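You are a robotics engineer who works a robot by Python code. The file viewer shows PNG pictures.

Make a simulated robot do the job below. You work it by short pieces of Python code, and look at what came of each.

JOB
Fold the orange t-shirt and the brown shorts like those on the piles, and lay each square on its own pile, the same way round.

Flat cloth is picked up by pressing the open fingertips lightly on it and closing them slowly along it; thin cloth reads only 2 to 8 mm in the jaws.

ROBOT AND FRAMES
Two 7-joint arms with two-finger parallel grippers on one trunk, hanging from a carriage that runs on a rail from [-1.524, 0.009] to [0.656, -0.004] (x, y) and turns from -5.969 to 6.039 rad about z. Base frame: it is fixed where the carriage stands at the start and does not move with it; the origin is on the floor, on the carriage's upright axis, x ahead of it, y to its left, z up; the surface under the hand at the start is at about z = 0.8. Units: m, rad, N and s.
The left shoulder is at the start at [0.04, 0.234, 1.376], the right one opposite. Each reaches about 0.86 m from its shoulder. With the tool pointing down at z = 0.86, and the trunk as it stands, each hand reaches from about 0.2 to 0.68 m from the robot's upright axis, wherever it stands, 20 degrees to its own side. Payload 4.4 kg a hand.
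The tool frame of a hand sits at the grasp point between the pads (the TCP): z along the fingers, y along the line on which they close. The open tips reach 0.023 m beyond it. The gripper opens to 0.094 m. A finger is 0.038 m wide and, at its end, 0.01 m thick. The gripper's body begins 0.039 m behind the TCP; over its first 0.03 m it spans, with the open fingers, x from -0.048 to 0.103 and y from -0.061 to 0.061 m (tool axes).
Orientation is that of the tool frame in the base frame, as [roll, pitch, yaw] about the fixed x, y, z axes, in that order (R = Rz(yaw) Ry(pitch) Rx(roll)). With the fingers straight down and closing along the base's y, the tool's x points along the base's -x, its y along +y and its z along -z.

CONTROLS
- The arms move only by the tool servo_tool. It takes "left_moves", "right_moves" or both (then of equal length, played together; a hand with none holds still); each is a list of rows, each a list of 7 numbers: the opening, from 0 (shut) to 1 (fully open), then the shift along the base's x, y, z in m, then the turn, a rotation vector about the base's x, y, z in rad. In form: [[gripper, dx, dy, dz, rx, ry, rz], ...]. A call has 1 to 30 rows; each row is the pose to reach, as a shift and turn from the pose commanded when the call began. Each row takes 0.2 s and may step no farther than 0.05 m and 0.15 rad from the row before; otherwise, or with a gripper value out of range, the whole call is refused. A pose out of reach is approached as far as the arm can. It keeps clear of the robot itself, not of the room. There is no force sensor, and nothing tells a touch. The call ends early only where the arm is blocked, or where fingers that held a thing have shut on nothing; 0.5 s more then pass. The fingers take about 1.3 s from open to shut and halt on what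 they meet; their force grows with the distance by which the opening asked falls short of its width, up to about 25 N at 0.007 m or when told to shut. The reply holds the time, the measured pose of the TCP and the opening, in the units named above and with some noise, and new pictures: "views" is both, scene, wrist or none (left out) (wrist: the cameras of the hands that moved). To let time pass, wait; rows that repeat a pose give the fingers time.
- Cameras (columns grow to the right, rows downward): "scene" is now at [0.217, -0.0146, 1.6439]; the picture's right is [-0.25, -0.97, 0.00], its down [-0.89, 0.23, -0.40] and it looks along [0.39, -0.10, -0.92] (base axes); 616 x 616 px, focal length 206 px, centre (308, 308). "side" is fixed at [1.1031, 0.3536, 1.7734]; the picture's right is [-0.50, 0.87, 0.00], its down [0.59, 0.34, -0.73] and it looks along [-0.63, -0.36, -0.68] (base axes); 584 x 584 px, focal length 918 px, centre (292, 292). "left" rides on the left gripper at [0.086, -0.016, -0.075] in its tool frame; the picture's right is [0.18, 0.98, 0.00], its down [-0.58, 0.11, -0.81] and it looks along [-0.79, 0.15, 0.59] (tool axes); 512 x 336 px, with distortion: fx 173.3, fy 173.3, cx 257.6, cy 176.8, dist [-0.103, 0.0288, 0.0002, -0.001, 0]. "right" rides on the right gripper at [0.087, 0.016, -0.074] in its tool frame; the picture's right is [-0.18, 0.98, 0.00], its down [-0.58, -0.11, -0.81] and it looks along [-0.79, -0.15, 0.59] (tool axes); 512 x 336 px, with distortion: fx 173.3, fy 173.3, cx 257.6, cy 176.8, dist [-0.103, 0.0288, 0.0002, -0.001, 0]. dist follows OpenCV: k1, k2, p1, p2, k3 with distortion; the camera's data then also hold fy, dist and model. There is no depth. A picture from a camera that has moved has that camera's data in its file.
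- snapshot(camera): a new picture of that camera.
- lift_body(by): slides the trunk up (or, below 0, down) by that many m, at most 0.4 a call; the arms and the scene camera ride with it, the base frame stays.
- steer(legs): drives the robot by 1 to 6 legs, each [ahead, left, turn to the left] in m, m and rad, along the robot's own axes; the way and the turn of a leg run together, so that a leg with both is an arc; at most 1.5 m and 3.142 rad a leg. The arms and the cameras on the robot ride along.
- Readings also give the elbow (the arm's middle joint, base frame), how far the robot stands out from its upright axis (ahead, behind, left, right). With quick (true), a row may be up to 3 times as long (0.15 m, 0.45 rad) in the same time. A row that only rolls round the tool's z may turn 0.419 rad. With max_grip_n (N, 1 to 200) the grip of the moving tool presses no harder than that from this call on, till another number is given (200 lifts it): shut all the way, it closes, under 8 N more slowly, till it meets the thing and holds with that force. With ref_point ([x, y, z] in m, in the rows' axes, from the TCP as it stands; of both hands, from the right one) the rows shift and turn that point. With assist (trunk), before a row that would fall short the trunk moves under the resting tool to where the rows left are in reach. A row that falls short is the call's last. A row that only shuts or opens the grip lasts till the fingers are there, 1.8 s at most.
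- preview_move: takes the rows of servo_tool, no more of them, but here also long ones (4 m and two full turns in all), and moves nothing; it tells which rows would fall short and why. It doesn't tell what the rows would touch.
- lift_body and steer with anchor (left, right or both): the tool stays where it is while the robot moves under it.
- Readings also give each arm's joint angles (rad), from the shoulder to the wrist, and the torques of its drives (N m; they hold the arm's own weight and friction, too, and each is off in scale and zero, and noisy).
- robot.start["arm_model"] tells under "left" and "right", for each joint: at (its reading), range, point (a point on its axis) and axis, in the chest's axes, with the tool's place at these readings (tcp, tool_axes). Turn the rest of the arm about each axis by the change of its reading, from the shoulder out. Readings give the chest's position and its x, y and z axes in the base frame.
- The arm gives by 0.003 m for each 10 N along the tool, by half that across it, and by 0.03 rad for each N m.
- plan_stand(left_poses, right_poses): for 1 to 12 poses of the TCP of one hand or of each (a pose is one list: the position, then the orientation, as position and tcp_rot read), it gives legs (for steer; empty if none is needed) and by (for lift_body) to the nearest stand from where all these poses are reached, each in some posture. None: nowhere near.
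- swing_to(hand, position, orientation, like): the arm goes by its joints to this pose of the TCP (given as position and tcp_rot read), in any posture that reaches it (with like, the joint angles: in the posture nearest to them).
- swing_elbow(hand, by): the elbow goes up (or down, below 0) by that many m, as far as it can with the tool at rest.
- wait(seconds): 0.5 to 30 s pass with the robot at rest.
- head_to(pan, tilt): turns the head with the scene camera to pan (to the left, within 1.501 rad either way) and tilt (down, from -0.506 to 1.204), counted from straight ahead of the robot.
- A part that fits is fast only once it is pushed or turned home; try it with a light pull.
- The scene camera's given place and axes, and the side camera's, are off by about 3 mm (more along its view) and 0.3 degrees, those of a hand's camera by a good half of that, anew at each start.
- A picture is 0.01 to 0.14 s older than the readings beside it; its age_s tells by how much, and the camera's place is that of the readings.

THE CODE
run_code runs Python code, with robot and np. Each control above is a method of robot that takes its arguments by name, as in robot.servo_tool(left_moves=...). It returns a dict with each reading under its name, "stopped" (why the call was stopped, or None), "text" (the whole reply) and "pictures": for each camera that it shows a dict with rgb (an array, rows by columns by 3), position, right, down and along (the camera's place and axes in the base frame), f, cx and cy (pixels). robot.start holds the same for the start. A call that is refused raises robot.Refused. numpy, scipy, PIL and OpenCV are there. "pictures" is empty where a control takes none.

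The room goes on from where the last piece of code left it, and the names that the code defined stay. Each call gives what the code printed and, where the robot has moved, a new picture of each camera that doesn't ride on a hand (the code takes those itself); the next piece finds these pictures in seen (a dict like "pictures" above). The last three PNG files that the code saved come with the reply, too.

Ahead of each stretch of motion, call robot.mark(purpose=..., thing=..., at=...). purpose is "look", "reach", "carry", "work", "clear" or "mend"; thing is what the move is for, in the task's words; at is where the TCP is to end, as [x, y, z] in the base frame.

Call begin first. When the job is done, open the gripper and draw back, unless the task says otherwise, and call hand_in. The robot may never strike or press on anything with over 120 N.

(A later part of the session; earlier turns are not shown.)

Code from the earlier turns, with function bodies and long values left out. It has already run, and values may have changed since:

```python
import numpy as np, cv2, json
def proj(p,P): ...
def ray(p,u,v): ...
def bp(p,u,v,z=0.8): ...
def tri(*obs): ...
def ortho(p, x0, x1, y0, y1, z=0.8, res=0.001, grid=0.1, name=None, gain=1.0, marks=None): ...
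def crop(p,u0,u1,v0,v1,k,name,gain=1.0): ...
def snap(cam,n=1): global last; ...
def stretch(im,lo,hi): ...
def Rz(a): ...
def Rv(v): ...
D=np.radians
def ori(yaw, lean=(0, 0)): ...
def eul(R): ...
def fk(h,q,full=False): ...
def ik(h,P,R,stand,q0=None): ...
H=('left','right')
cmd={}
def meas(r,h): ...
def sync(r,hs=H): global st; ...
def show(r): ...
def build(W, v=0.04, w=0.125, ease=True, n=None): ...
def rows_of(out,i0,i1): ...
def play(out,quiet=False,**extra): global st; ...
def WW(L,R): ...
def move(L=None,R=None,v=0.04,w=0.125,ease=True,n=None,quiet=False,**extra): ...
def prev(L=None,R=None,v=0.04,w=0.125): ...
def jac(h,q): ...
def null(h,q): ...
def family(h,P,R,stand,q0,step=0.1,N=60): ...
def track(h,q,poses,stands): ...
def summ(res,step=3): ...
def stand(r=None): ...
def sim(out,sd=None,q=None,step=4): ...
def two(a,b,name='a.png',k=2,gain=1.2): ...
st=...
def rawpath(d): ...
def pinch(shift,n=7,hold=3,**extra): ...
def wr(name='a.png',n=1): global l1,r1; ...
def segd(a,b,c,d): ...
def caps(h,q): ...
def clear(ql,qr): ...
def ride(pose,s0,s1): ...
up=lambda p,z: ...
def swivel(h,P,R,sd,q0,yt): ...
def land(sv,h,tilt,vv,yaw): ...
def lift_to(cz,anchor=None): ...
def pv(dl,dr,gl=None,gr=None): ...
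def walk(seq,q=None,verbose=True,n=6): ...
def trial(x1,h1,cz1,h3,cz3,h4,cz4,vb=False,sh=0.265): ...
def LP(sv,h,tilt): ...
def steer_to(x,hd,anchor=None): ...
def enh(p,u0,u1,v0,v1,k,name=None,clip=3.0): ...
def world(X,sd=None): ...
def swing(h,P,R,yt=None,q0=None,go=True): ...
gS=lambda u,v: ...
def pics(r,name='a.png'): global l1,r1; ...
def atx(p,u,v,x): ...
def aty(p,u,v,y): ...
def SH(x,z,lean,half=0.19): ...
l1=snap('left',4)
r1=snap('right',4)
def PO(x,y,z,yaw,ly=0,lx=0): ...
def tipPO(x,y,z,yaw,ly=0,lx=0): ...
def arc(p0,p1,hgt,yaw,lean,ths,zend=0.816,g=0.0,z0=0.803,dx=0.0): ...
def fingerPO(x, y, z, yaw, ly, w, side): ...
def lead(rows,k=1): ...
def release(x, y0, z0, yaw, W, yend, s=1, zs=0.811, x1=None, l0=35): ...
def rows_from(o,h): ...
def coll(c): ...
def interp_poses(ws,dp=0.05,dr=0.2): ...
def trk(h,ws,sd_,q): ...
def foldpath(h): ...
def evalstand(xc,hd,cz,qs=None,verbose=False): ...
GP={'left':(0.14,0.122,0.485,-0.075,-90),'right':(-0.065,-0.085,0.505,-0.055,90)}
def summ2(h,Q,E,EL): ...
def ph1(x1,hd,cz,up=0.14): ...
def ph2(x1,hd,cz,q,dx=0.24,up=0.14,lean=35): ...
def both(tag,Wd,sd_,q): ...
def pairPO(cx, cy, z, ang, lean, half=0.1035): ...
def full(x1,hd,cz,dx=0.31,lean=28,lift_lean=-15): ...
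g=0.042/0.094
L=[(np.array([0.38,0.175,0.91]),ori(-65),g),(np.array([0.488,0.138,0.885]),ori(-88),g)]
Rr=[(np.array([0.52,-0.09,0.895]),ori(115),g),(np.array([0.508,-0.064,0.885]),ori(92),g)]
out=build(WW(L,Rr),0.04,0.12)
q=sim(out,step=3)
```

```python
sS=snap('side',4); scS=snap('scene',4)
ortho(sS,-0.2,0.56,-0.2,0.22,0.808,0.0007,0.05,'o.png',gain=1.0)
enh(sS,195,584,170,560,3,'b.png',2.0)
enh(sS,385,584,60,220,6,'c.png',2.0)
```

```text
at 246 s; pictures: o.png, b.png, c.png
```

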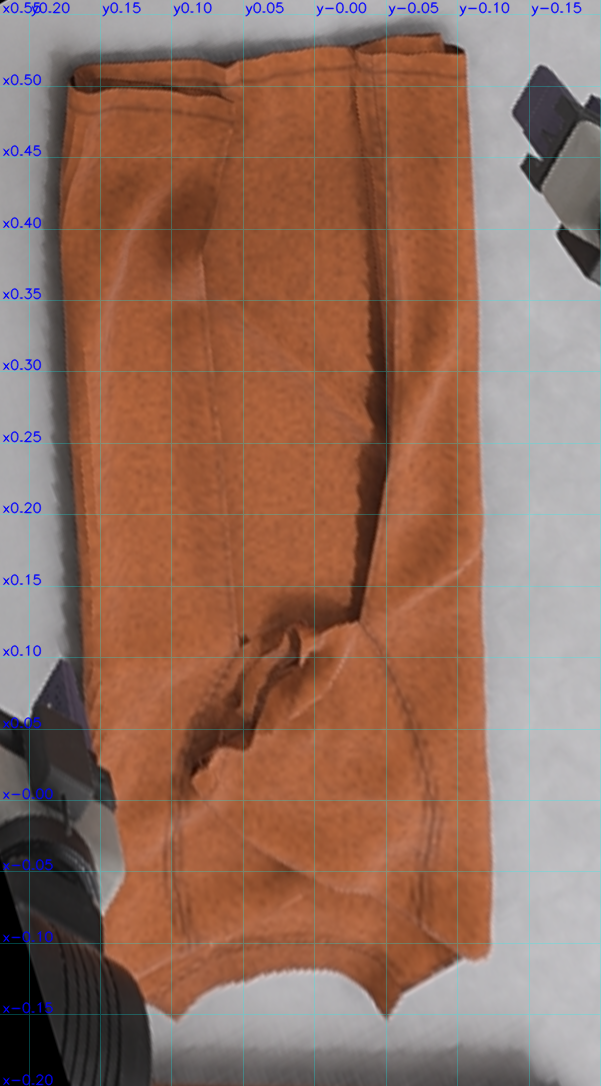

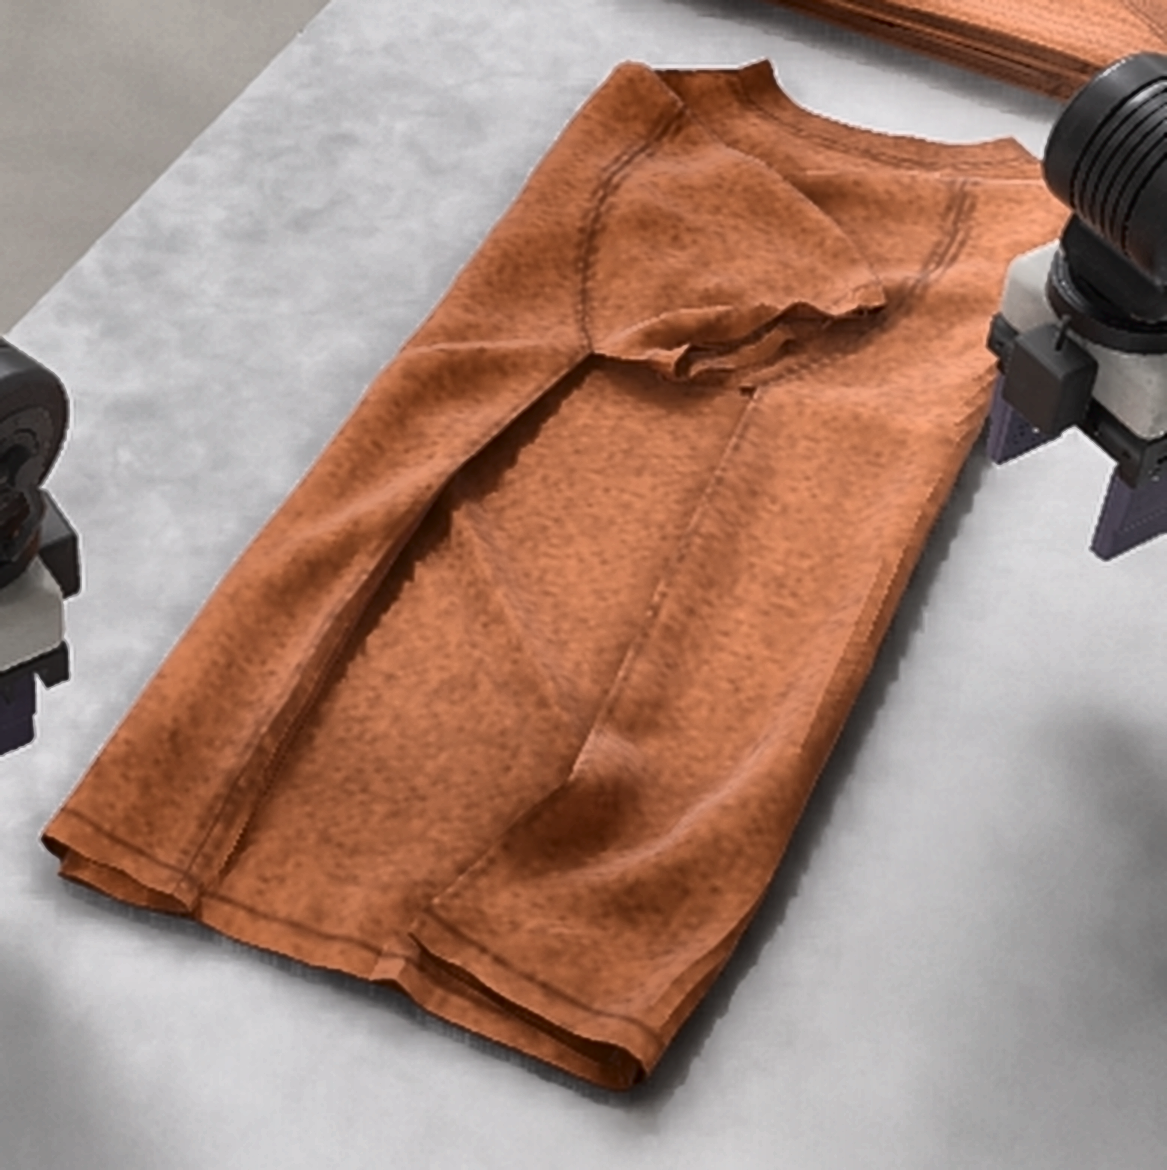

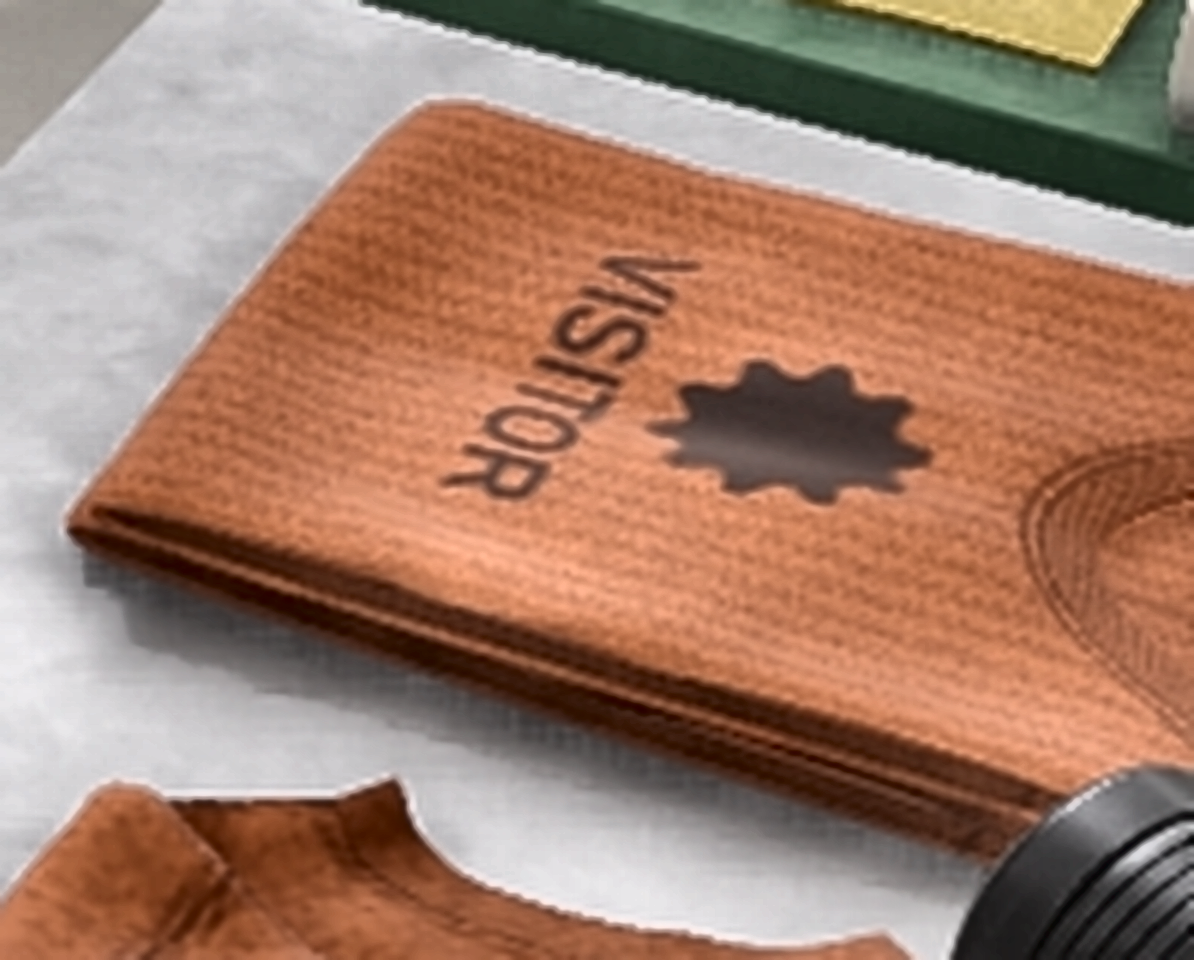

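```python
def fPO(x,y,z,yaw,lean,w,side,ang=0):
    # closing line along x (turned by ang about z); side=+1: the +x finger's inner tip edge is at x,y,z ; lean>0: fingers point to +x
    Q=Rz(D(ang)); R=Q@ori(yaw,(lean,0)); c=Q@np.array([np.cos(D(lean)),0,np.sin(D(lean))])
    return (np.array([x,y,z])-0.023*R[:,2]-side*w/2*c,R,w/0.094)
a=fPO(0.474,0.137,0.85,-90,-7,0.045,-1,3); b=fPO(0.498,-0.065,0.85,90,-7,0.041,-1,3)
print(a,b)
L=[(np.array([0.38,0.175,0.91]),ori(-65),0.048/0.094),a]
Rr=[(np.array([0.525,-0.09,0.893]),ori(115),0.038/0.094),b]
out=build(WW(L,Rr),0.04,0.12)
q=sim(out,step=3); print(clear(q['left'],q['right']))
r=play(out,views='both')
wr('a.png',2)
ortho(l1,0.42,0.56,0.04,0.22,0.808,0.0003,0.02,'b.png')
ortho(r1,0.42,0.56,-0.14,0.04,0.808,0.0003,0.02,'c.png')
```

```text
(array([0.49910084, 0.13831548, 0.8700865 ]), array([[-5.23359562e-02,  9.91185902e-01, -1.21702326e-01],
       [ 9.98629535e-01,  5.19458520e-02, -6.37814862e-03],
       [ 2.70604302e-17, -1.21869343e-01, -9.92546152e-01]]), 0.4787234042553191) (array([ 0.52111846, -0.06378841,  0.87033024]), array([[ 5.23359562e-02, -9.91185902e-01, -1.21702326e-01],
       [-9.98629535e-01, -5.19458520e-02, -6.37814862e-03],
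       [ 2.70604302e-17,  1.21869343e-01, -9.92546152e-01]]), 0.43617021276595747)
left N 10 max err 0.0002 max elbow y 0.371 min elbow z 1.186 
   qmin [ 0.41 -0.07 -1.93  1.23  0.27 -1.3  -0.9 ] 
   qmax [ 0.61  0.83 -1.79  1.98  0.73 -1.11 -0.02]
    0 [ 0.41  0.83 -1.79  1.98  0.27 -1.11 -0.02] err 0.0 elbow [-0.041  0.368  1.245]
    3 [ 0.51  0.53 -1.85  1.88  0.38 -1.26 -0.26] err 0.0 elbow [0.067 0.37  1.2  ]
    6 [ 0.6   0.2  -1.89  1.62  0.57 -1.3  -0.57] err 0.0 elbow [0.192 0.349 1.186]
    9 [ 0.6  -0.07 -1.93  1.23  0.73 -1.24 -0.9 ] err 0.0 elbow [0.279 0.298 1.187]
right N 10 max err 0.0002 max elbow y -0.168 min elbow z 1.226 
   qmin [ 0.12  0.83 -2.01  1.87 -0.06 -1.08  0.37] 
   qmax [ 0.26  0.87 -1.68  1.97  0.12 -0.92  1.01]
    0 [ 0.26  0.87 -2.01  1.97 -0.06 -1.06  0.37] err 0.0 elbow [ 0.797 -0.168  1.242]
    3 [ 0.2   0.87 -1.89  1.96 -0.04 -1.08  0.62] err 0.0 elbow [ 0.789 -0.178  1.238]
    6 [ 0.15  0.85 -1.76  1.94  0.03 -1.04  0.87] err 0.0 elbow [ 0.781 -0.184  1.233]
    9 [ 0.12  0.83 -1.68  1.87  0.12 -0.92  1.01] err 0.0 elbow [ 0.774 -0.183  1.226]
(0.083, 0.167)
rows 10 wall 6.0
t 249.1 stopped None base [0.314, -0.0009, 1.05] chest z 1.4997
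  left [0.4993 0.1372 0.8703] err mm [ 0.2 -1.1  0.2] rot err [-0.002 -0.002  0.002] w 0.0467 q [0.593, -0.073, -1.908, 1.218, 0.724, -1.248, -0.916] tau [9.16, -9.46, 2.02, 4.39, -0.08, -0.05, 0.21]
  right [ 0.5217 -0.0646  0.8707] err mm [ 0.6 -0.8  0.4] rot err [-0.005 -0.002 -0.004] w 0.0409 q [0.122, 0.836, -1.672, 1.866, 0.136, -0.925, 0.995] tau [0.91, 9.73, 0.77, 6.02, 0.25, 0.16, 0.33]
at 249 s; pictures: scene, side, a.png, b.png, c.png
```

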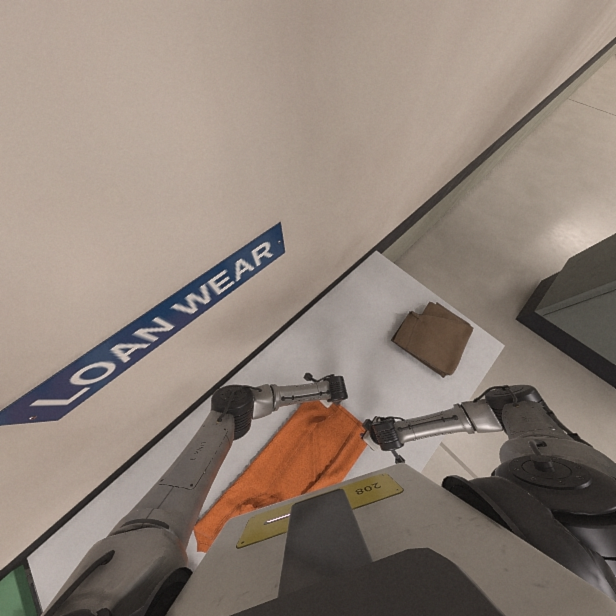

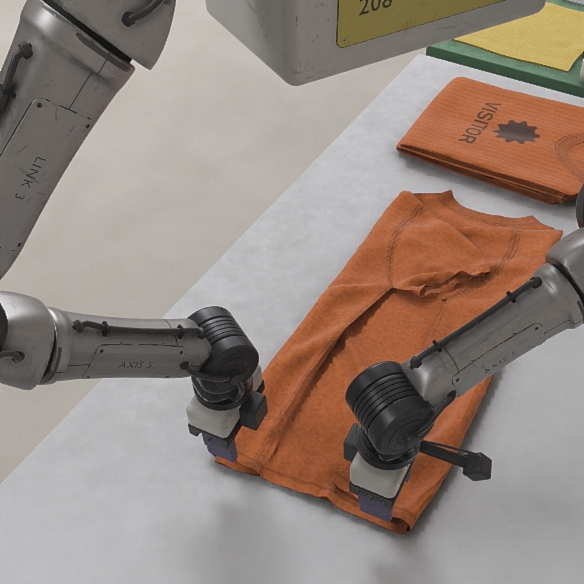

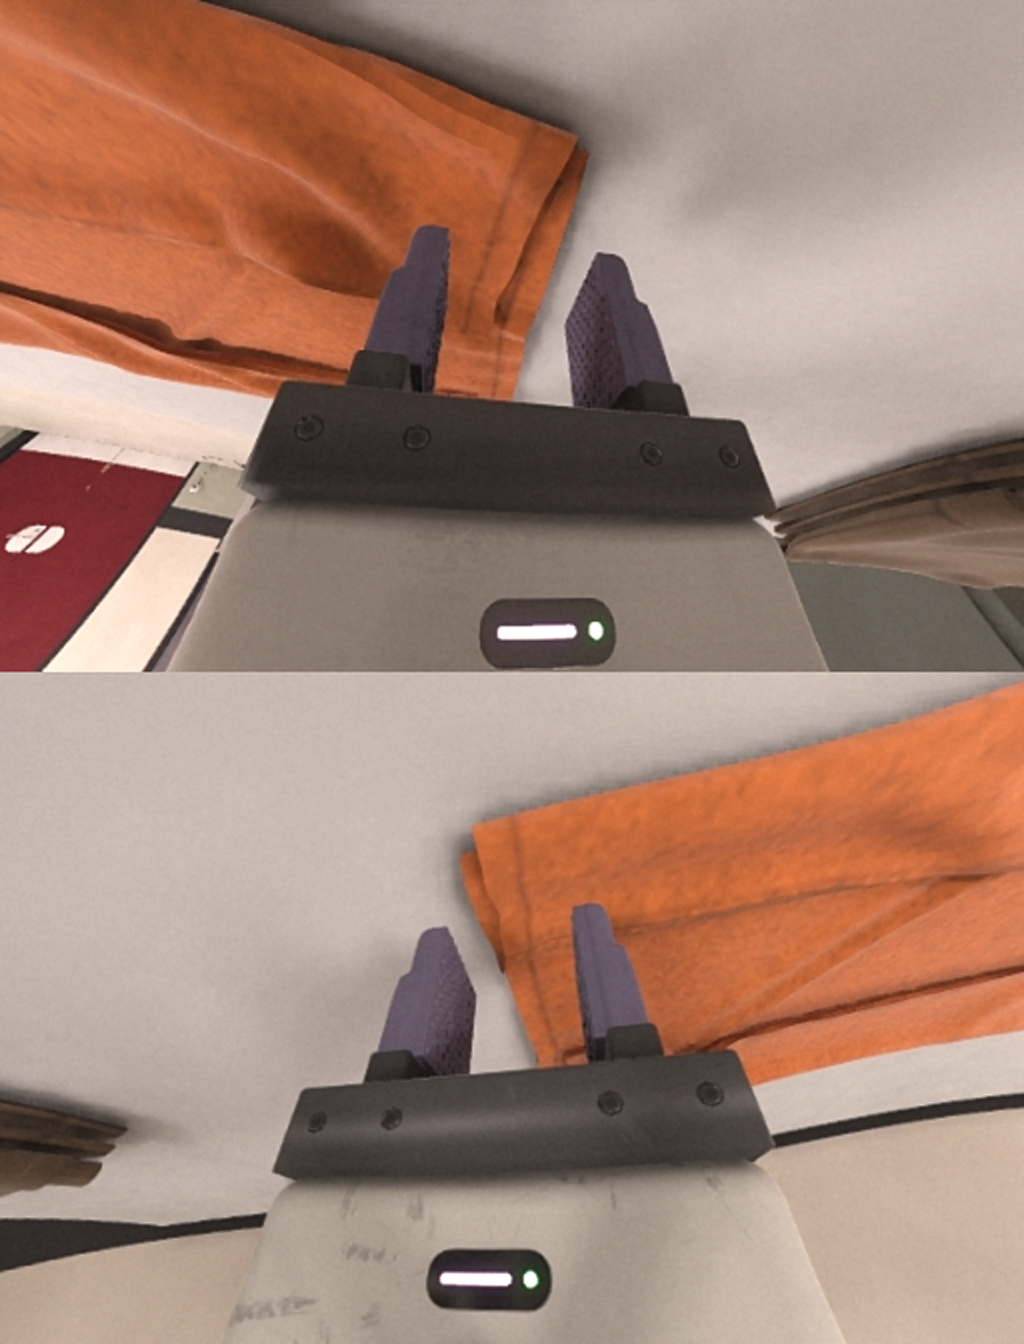

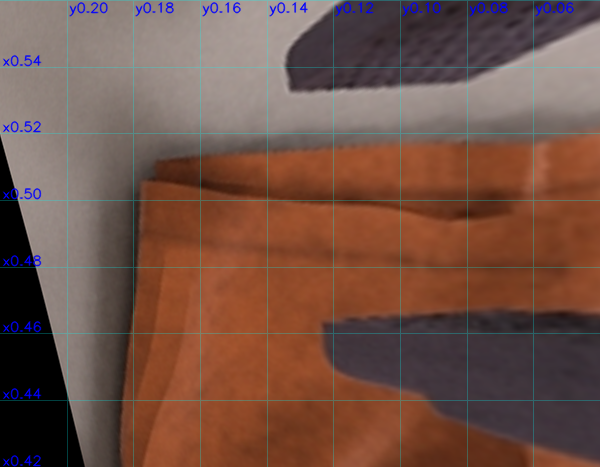

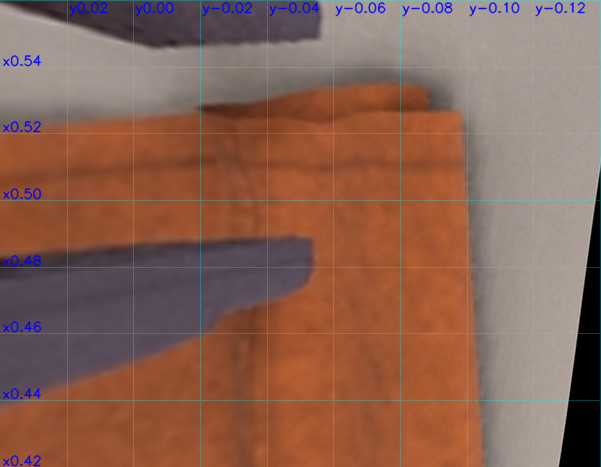

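```python
L=[fPO(0.476,0.140,0.82,-90,-7,0.045,-1,3),fPO(0.476,0.141,0.8035,-90,-7,0.045,-1,3)]
Rr=[fPO(0.499,-0.063,0.82,90,-7,0.041,-1,3),fPO(0.499,-0.063,0.8035,90,-7,0.041,-1,3)]
r=move(L,Rr,v=[0.02,0.011])
robot.mark(purpose='work',thing='orange t-shirt: hem corners',at=[0.483,0.141,0.826])
r=pinch({'left':[-0.018,-0.001,0.0012],'right':[-0.016,-0.001,0.0012]},views='wrist')
wr('a.png')
```

```text
rows 5 wall 12.9
t 250.4 stopped None base [0.3139, -0.0009, 1.05] chest z 1.5002
  left [0.5017 0.1417 0.8266] err mm [ 0.6 -0.6  3. ] rot err [ 0.    -0.004  0.002] w 0.0459 q [0.531, -0.133, -1.911, 0.99, 0.723, -1.122, -1.009] tau [6.83, -10.66, 1.32, 3.18, -0.22, 0.68, 0.14]
  right [ 0.5225 -0.0626  0.8263] err mm [ 0.4 -0.8  2.5] rot err [-0.002 -0.006 -0.006] w 0.0408 q [0.106, 0.759, -1.658, 1.686, 0.141, -0.826, 0.977] tau [1.41, 8.62, 1.3, 4.41, 0.2, 0.19, 0.35]
rows 10 wall 38.2
t 252.5 stopped None base [0.314, -0.0009, 1.05] chest z 1.4994
  left [0.4858 0.14   0.8271] err mm [ 2.7 -1.3  2.3] rot err [ 0.    -0.002 -0.   ] w 0.007 q [0.543, -0.093, -1.944, 1.065, 0.717, -1.129, -0.963] tau [7.25, -7.38, 1.14, 2.86, 0.0, -0.28, 0.12]
  right [ 0.5068 -0.0629  0.8267] err mm [ 0.7 -0.1  1.7] rot err [0.004 0.004 0.005] w 0.0063 q [0.106, 0.737, -1.682, 1.689, 0.12, -0.84, 1.0] tau [1.12, 7.94, 0.53, 5.26, 0.39, 0.14, 0.32]
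at 253 s; pictures: scene, side, a.png
```

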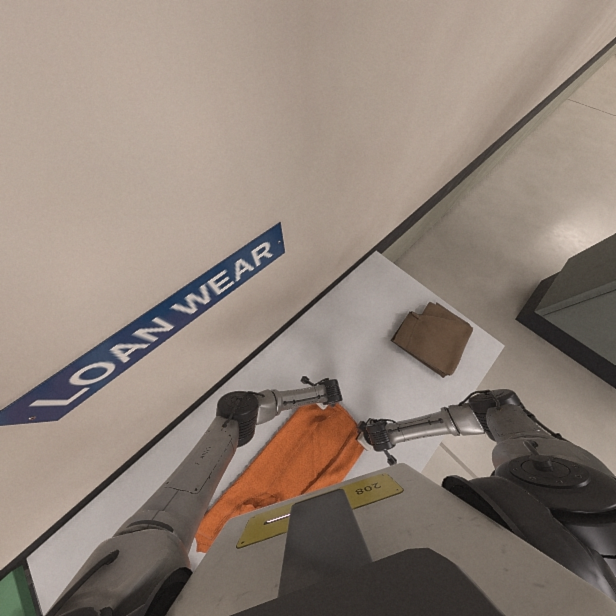

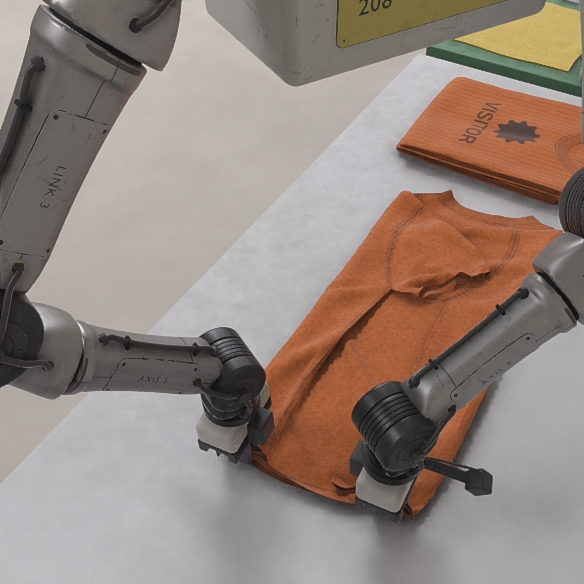

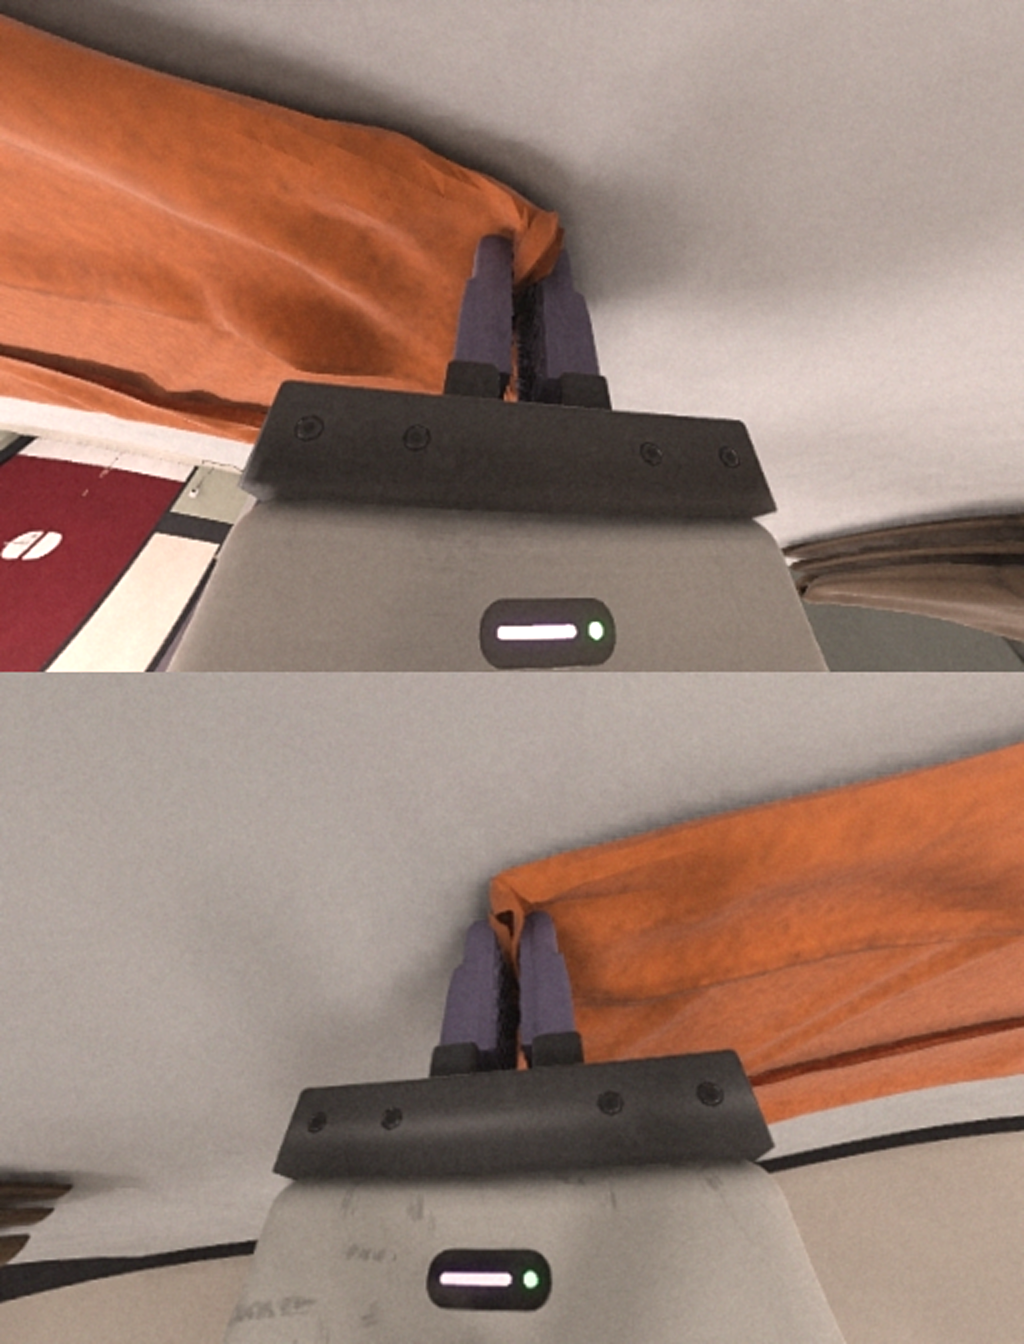

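```python
def tPO(x,y,z,yaw,lean,ang=3,g=0.0):
    R=Rz(D(ang))@ori(yaw,(lean,0)); return (np.array([x,y,z])-0.023*R[:,2],R,g)
robot.mark(purpose='work',thing='orange t-shirt: fold the hem half over onto the chest half',at=[-0.069,0.120,0.846])
L=[tPO(0.483+dx,0.141+dy,z,-90,ln) for dx,dy,z,ln in [(-0.003,0,0.825,-6),(-0.025,-0.002,0.885,-1),(-0.062,-0.005,0.945,5),(-0.11,-0.009,0.985,10)]]
Rr=[tPO(0.504+dx,-0.064+dy,z,90,ln) for dx,dy,z,ln in [(-0.003,0,0.825,-6),(-0.025,-0.003,0.885,-1),(-0.062,-0.007,0.945,5),(-0.11,-0.011,0.985,10)]]
out=build(WW(L,Rr),0.028,0.1)
q=sim(out,step=4); print(clear(q['left'],q['right']))
r=play(out,views='wrist')
wr('a.png')
```

```text
left N 10 max err 0.0 max elbow y 0.39 min elbow z 1.178 
   qmin [ 0.56 -0.06 -2.02  1.14  0.31 -1.44 -0.93] 
   qmax [ 0.68  0.36 -1.94  2.14  0.7  -1.15 -0.53]
    0 [ 0.56 -0.06 -1.95  1.14  0.7  -1.15 -0.93] err 0.0 elbow [0.269 0.287 1.178]
    4 [ 0.66  0.14 -1.96  1.69  0.55 -1.32 -0.69] err 0.0 elbow [0.219 0.354 1.195]
    8 [ 0.68  0.34 -2.01  2.11  0.34 -1.43 -0.54] err 0.0 elbow [0.155 0.388 1.209]
    9 [ 0.68  0.36 -2.02  2.14  0.31 -1.44 -0.53] err 0.0 elbow [0.147 0.39  1.21 ]
right N 10 max err 0.0 max elbow y -0.175 min elbow z 1.165 
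   qmin [-0.08  0.55 -1.75  1.73 -0.25 -1.83  1.02] 
   qmax [ 0.1   0.78 -1.67  2.2   0.1  -0.89  1.12]
    0 [ 0.1   0.75 -1.68  1.73  0.1  -0.89  1.02] err 0.0 elbow [ 0.75  -0.175  1.204]
    4 [ 0.03  0.76 -1.68  2.07 -0.06 -1.33  1.1 ] err 0.0 elbow [ 0.743 -0.194  1.206]
    8 [-0.07  0.57 -1.74  2.2  -0.23 -1.79  1.12] err 0.0 elbow [ 0.677 -0.195  1.169]
    9 [-0.08  0.55 -1.75  2.2  -0.25 -1.83  1.12] err 0.0 elbow [ 0.667 -0.194  1.165]
(0.088, 0.132)
rows 10 wall 44.2
t 255.0 stopped None base [0.314, -0.0009, 1.05] chest z 1.4994
  left [0.3694 0.1312 1.0079] err mm [ 0.4 -0.6  0.2] rot err [ 0.002  0.    -0.   ] w 0.0056 q [0.677, 0.354, -2.012, 2.133, 0.316, -1.438, -0.539] tau [7.85, -1.34, 1.5, 6.68, -0.14, -0.02, 0.04]
  right [ 0.3904 -0.0762  1.0078] err mm [ 0.4 -1.   0.1] rot err [-0.     0.002  0.   ] w 0.005 q [-0.077, 0.555, -1.744, 2.206, -0.244, -1.826, 1.119] tau [-2.21, 4.45, -0.63, 7.31, 0.31, -0.14, 0.29]
at 255 s; pictures: scene, side, a.png
```

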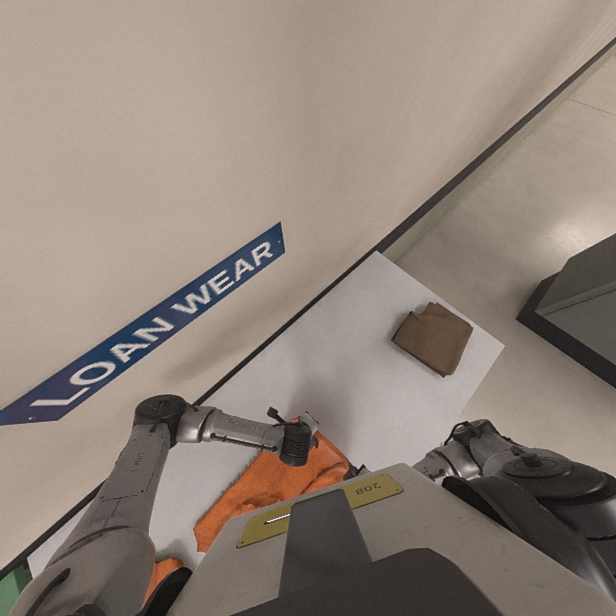

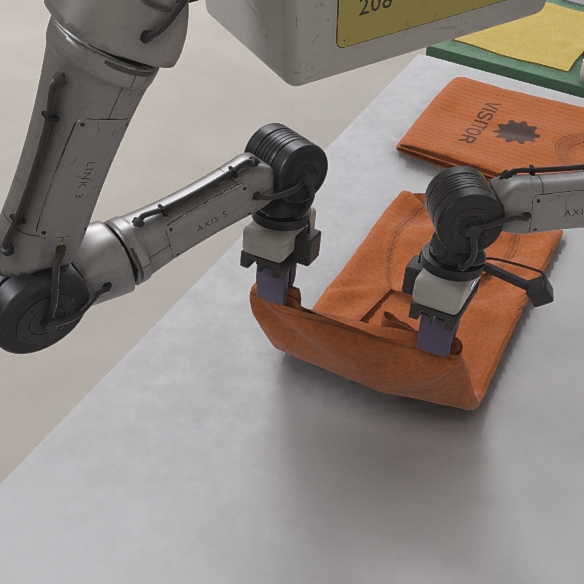

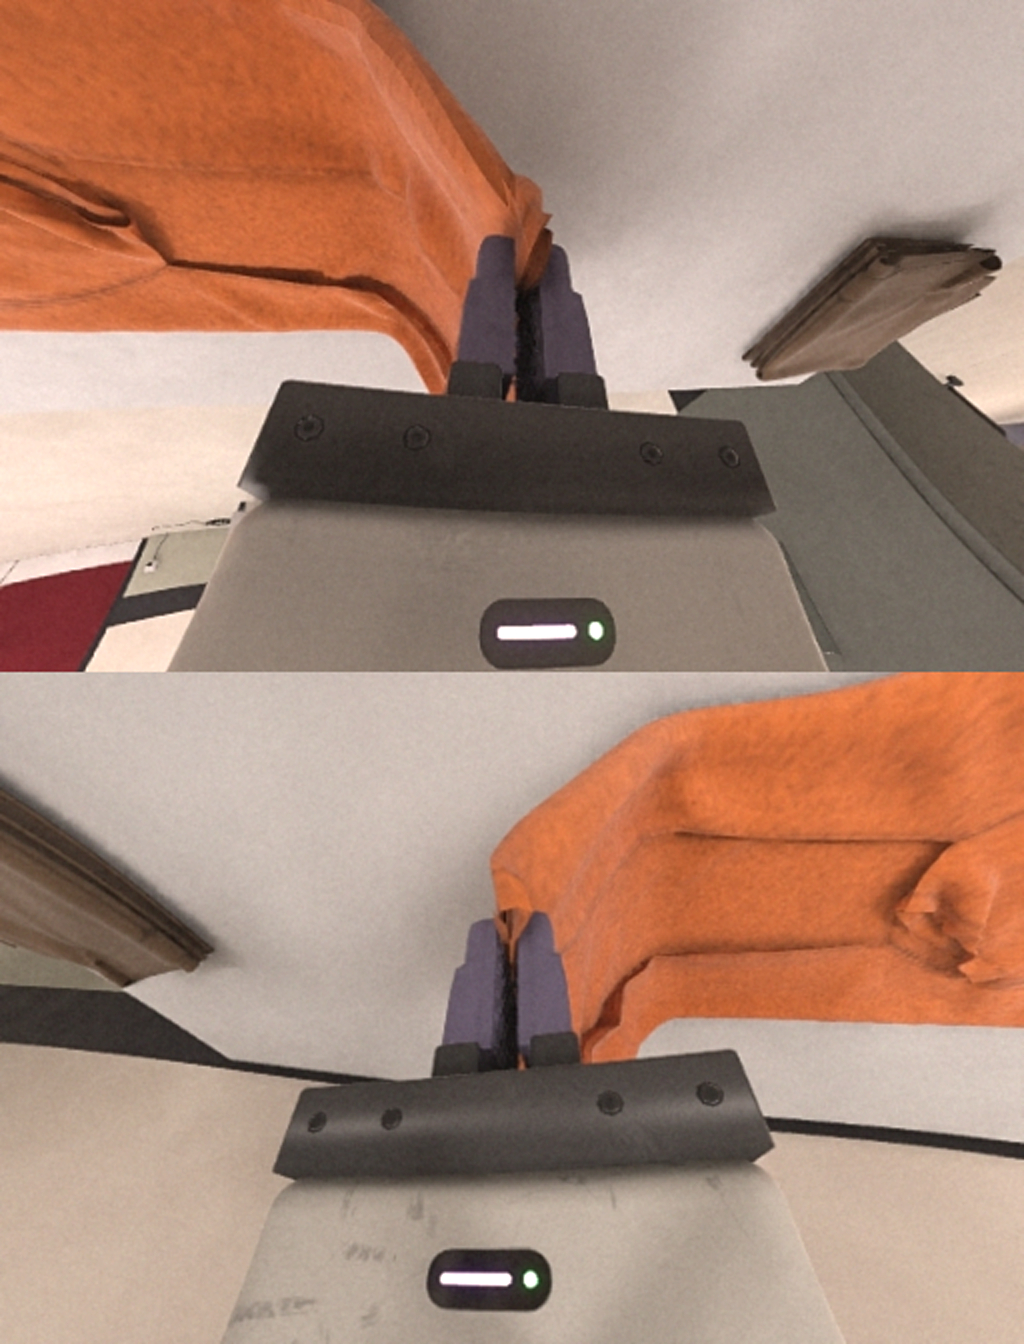

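```python
steer_to(0.008,60.16)
print(stand(),cmd['left'][0],cmd['right'][0])
wr('a.png')
```

```text
t 258.9 stopped None base [0.0081, -0.0008, 1.05] chest z 1.4994
  left [0.0646 0.1332 1.0077] err mm [0. 0. 0.] rot err [0. 0. 0.] w 0.0056 q [0.675, 0.354, -2.012, 2.133, 0.318, -1.438, -0.541] tau [8.1, -1.73, 1.74, 6.05, -0.29, 0.01, 0.08]
  right [ 0.0858 -0.0738  1.0074] err mm [0. 0. 0.] rot err [0. 0. 0.] w 0.005 q [-0.077, 0.555, -1.744, 2.206, -0.243, -1.822, 1.119] tau [-2.4, 3.63, -0.83, 7.56, 0.15, -0.35, 0.3]
elbows [-0.159, 0.389, 1.209] [0.363, -0.194, 1.166]
(0.0081, 1.05, 1.4994) [0.0646 0.1332 1.0077] [ 0.0858 -0.0738  1.0074]
at 259 s; pictures: scene, side, a.png
```

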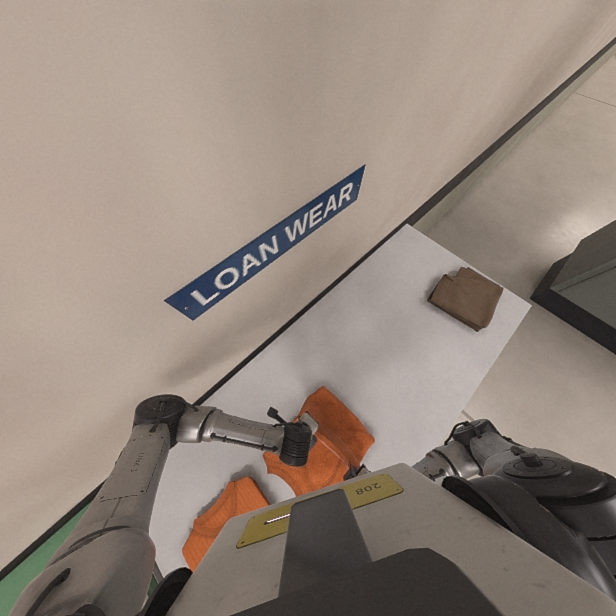

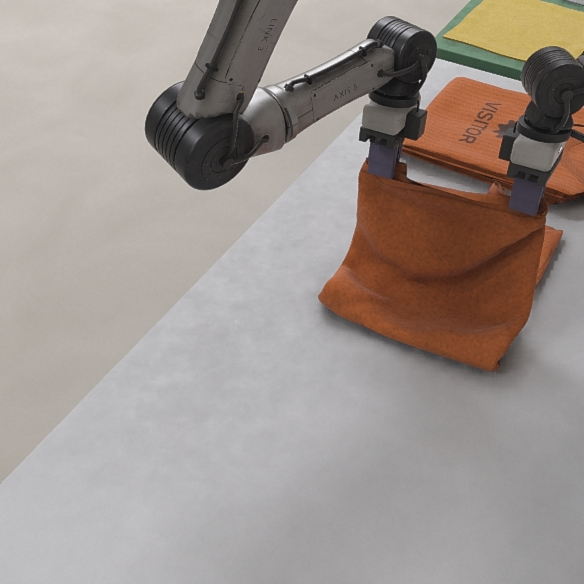

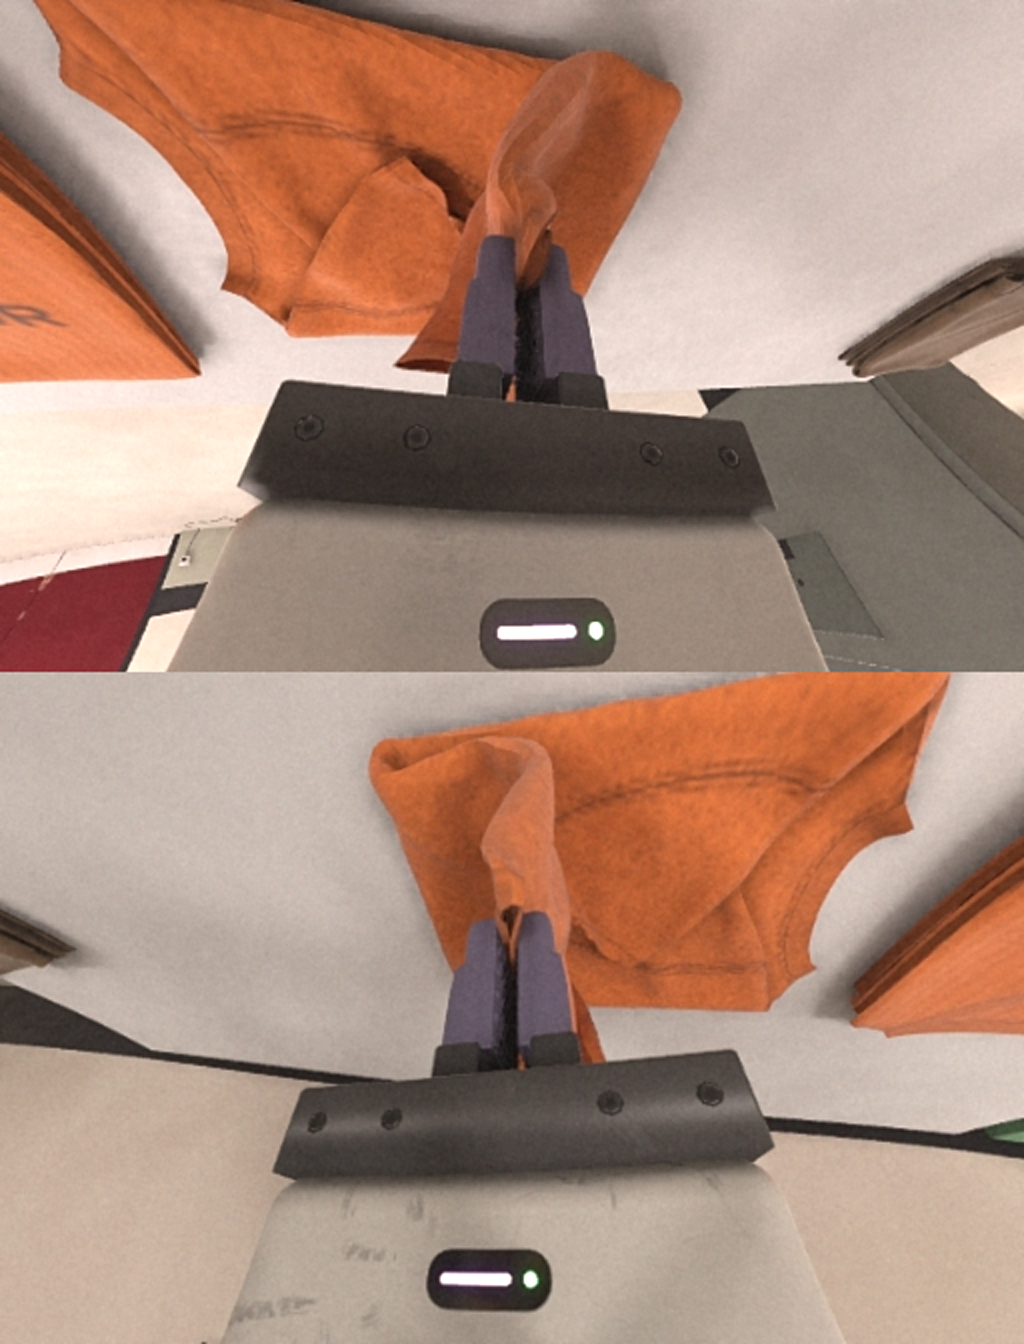

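```python
s=snap('side',3); sc=snap('scene',3); wr('a.png',3)
for u,v in [(319,297),(497,370),(410,340)]:
    print(np.round(bp(s,u,v,0.812),3))
ortho(l1,-0.22,0.3,-0.18,0.22,0.808,0.0006,0.05,'b.png')
ortho(r1,-0.22,0.3,-0.18,0.22,0.808,0.0006,0.05,'c.png')
enh(s,300,584,140,400,4,'d.png',2.0)
```

```text
[ 0.204 -0.117  0.812]
[0.21  0.171 0.812]
[0.218 0.041 0.812]
at 259 s; pictures: b.png, c.png, d.png
```

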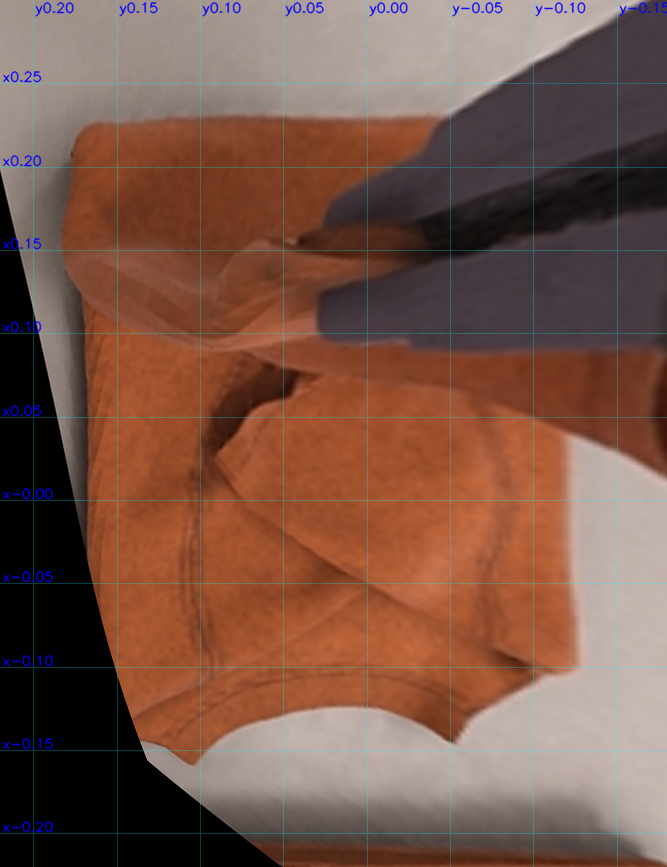

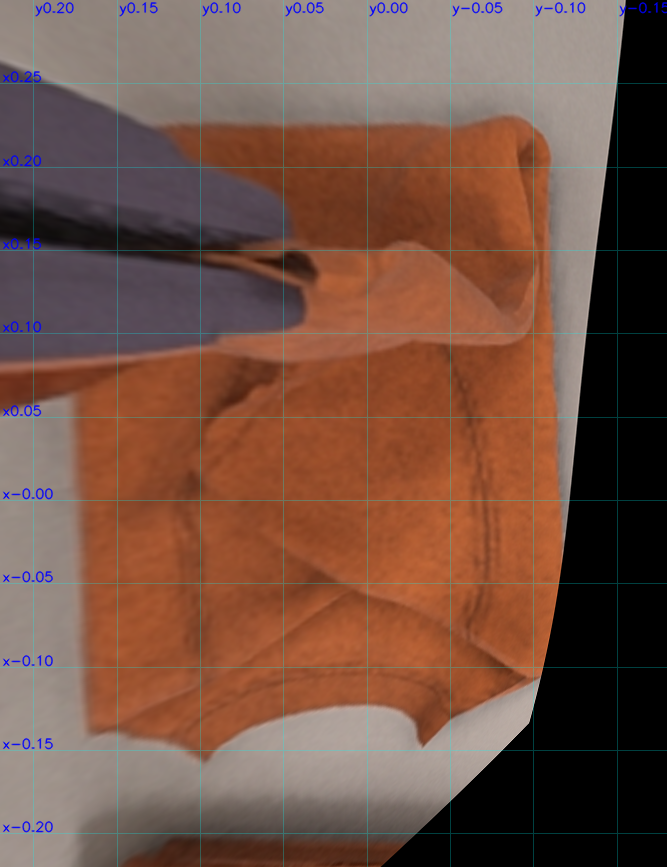

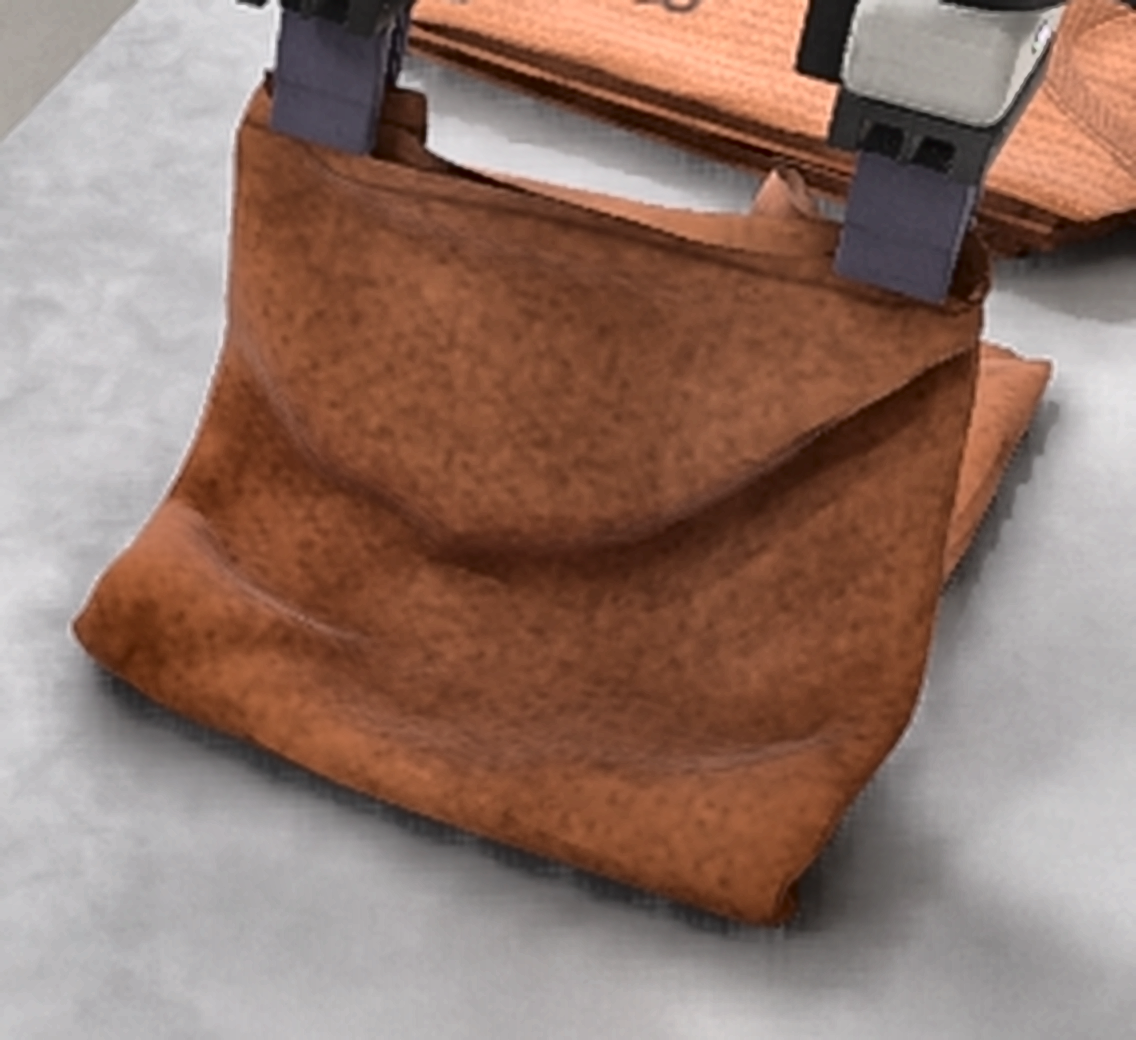

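```python
L=[tPO(x,y,z,-90,ln) for x,y,z,ln in [(0.027,0.130,0.963,15),(-0.018,0.127,0.913,21),(-0.046,0.125,0.862,26),(-0.056,0.124,0.829,28)]]
Rr=[tPO(x,y,z,90,ln) for x,y,z,ln in [(0.044,-0.080,0.963,15),(-0.003,-0.085,0.913,21),(-0.033,-0.087,0.862,26),(-0.043,-0.088,0.829,28)]]
out=build(WW(L,Rr),0.024,0.1)
q=sim(out,step=4); print(clear(q['left'],q['right']))
r=play(out,views='both')
wr('a.png')
s=snap('side',3)
enh(s,300,584,140,400,4,'d.png',2.0)
ortho(s,-0.22,0.3,-0.18,0.22,0.82,0.0006,0.05,'b.png')
```

```text
left N 11 max err 0.0001 max elbow y 0.39 min elbow z 1.191 
   qmin [ 0.37  0.38 -2.18  1.7  -0.55 -1.42 -0.53] 
   qmax [ 0.66  0.61 -2.03  2.15  0.27 -0.83 -0.19]
    0 [ 0.66  0.38 -2.03  2.15  0.27 -1.42 -0.53] err 0.0 elbow [-0.169  0.39   1.209]
    4 [ 0.56  0.55 -2.15  2.08 -0.1  -1.19 -0.45] err 0.0 elbow [-0.245  0.378  1.208]
    8 [ 0.42  0.61 -2.17  1.81 -0.46 -0.9  -0.26] err 0.0 elbow [-0.286  0.346  1.198]
    10 [ 0.37  0.6  -2.15  1.7  -0.55 -0.83 -0.19] err 0.0 elbow [-0.289  0.334  1.191]
right N 11 max err 0.0001 max elbow y -0.149 min elbow z 1.134 
   qmin [-0.24  0.   -1.78  1.15 -0.38 -1.89  1.12] 
   qmax [-0.09  0.52 -1.75  2.17 -0.26 -1.68  1.31]
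    0 [-0.09  0.52 -1.75  2.17 -0.26 -1.84  1.12] err 0.0 elbow [ 0.351 -0.192  1.161]
    4 [-0.17  0.29 -1.78  1.81 -0.35 -1.88  1.19] err 0.0 elbow [ 0.263 -0.18   1.138]
    8 [-0.23  0.06 -1.78  1.31 -0.38 -1.75  1.28] err 0.0 elbow [ 0.18  -0.158  1.135]
    10 [-0.24  0.   -1.77  1.15 -0.38 -1.68  1.31] err 0.0 elbow [ 0.158 -0.149  1.137]
(0.092, 0.177)
rows 11 wall 75.0
t 262.1 stopped None base [0.0076, -0.0008, 1.05] chest z 1.4999
  left [-0.067   0.1231  0.8495] err mm [-0.2 -0.3  0.2] rot err [-0.002  0.002 -0.003] w 0.0058 q [0.375, 0.595, -2.147, 1.703, -0.545, -0.831, -0.192] tau [2.35, 4.42, -1.57, 5.88, -0.21, -0.2, 0.08]
  right [-0.0541 -0.0891  0.8492] err mm [-0.3 -0.5 -0.1] rot err [ 0.002  0.003 -0.002] w 0.0046 q [-0.246, 0.009, -1.758, 1.154, -0.393, -1.67, 1.307] tau [-6.72, -3.98, -1.56, 6.23, 0.22, -0.56, 0.26]
at 262 s; pictures: scene, side, a.png, d.png, b.png
```

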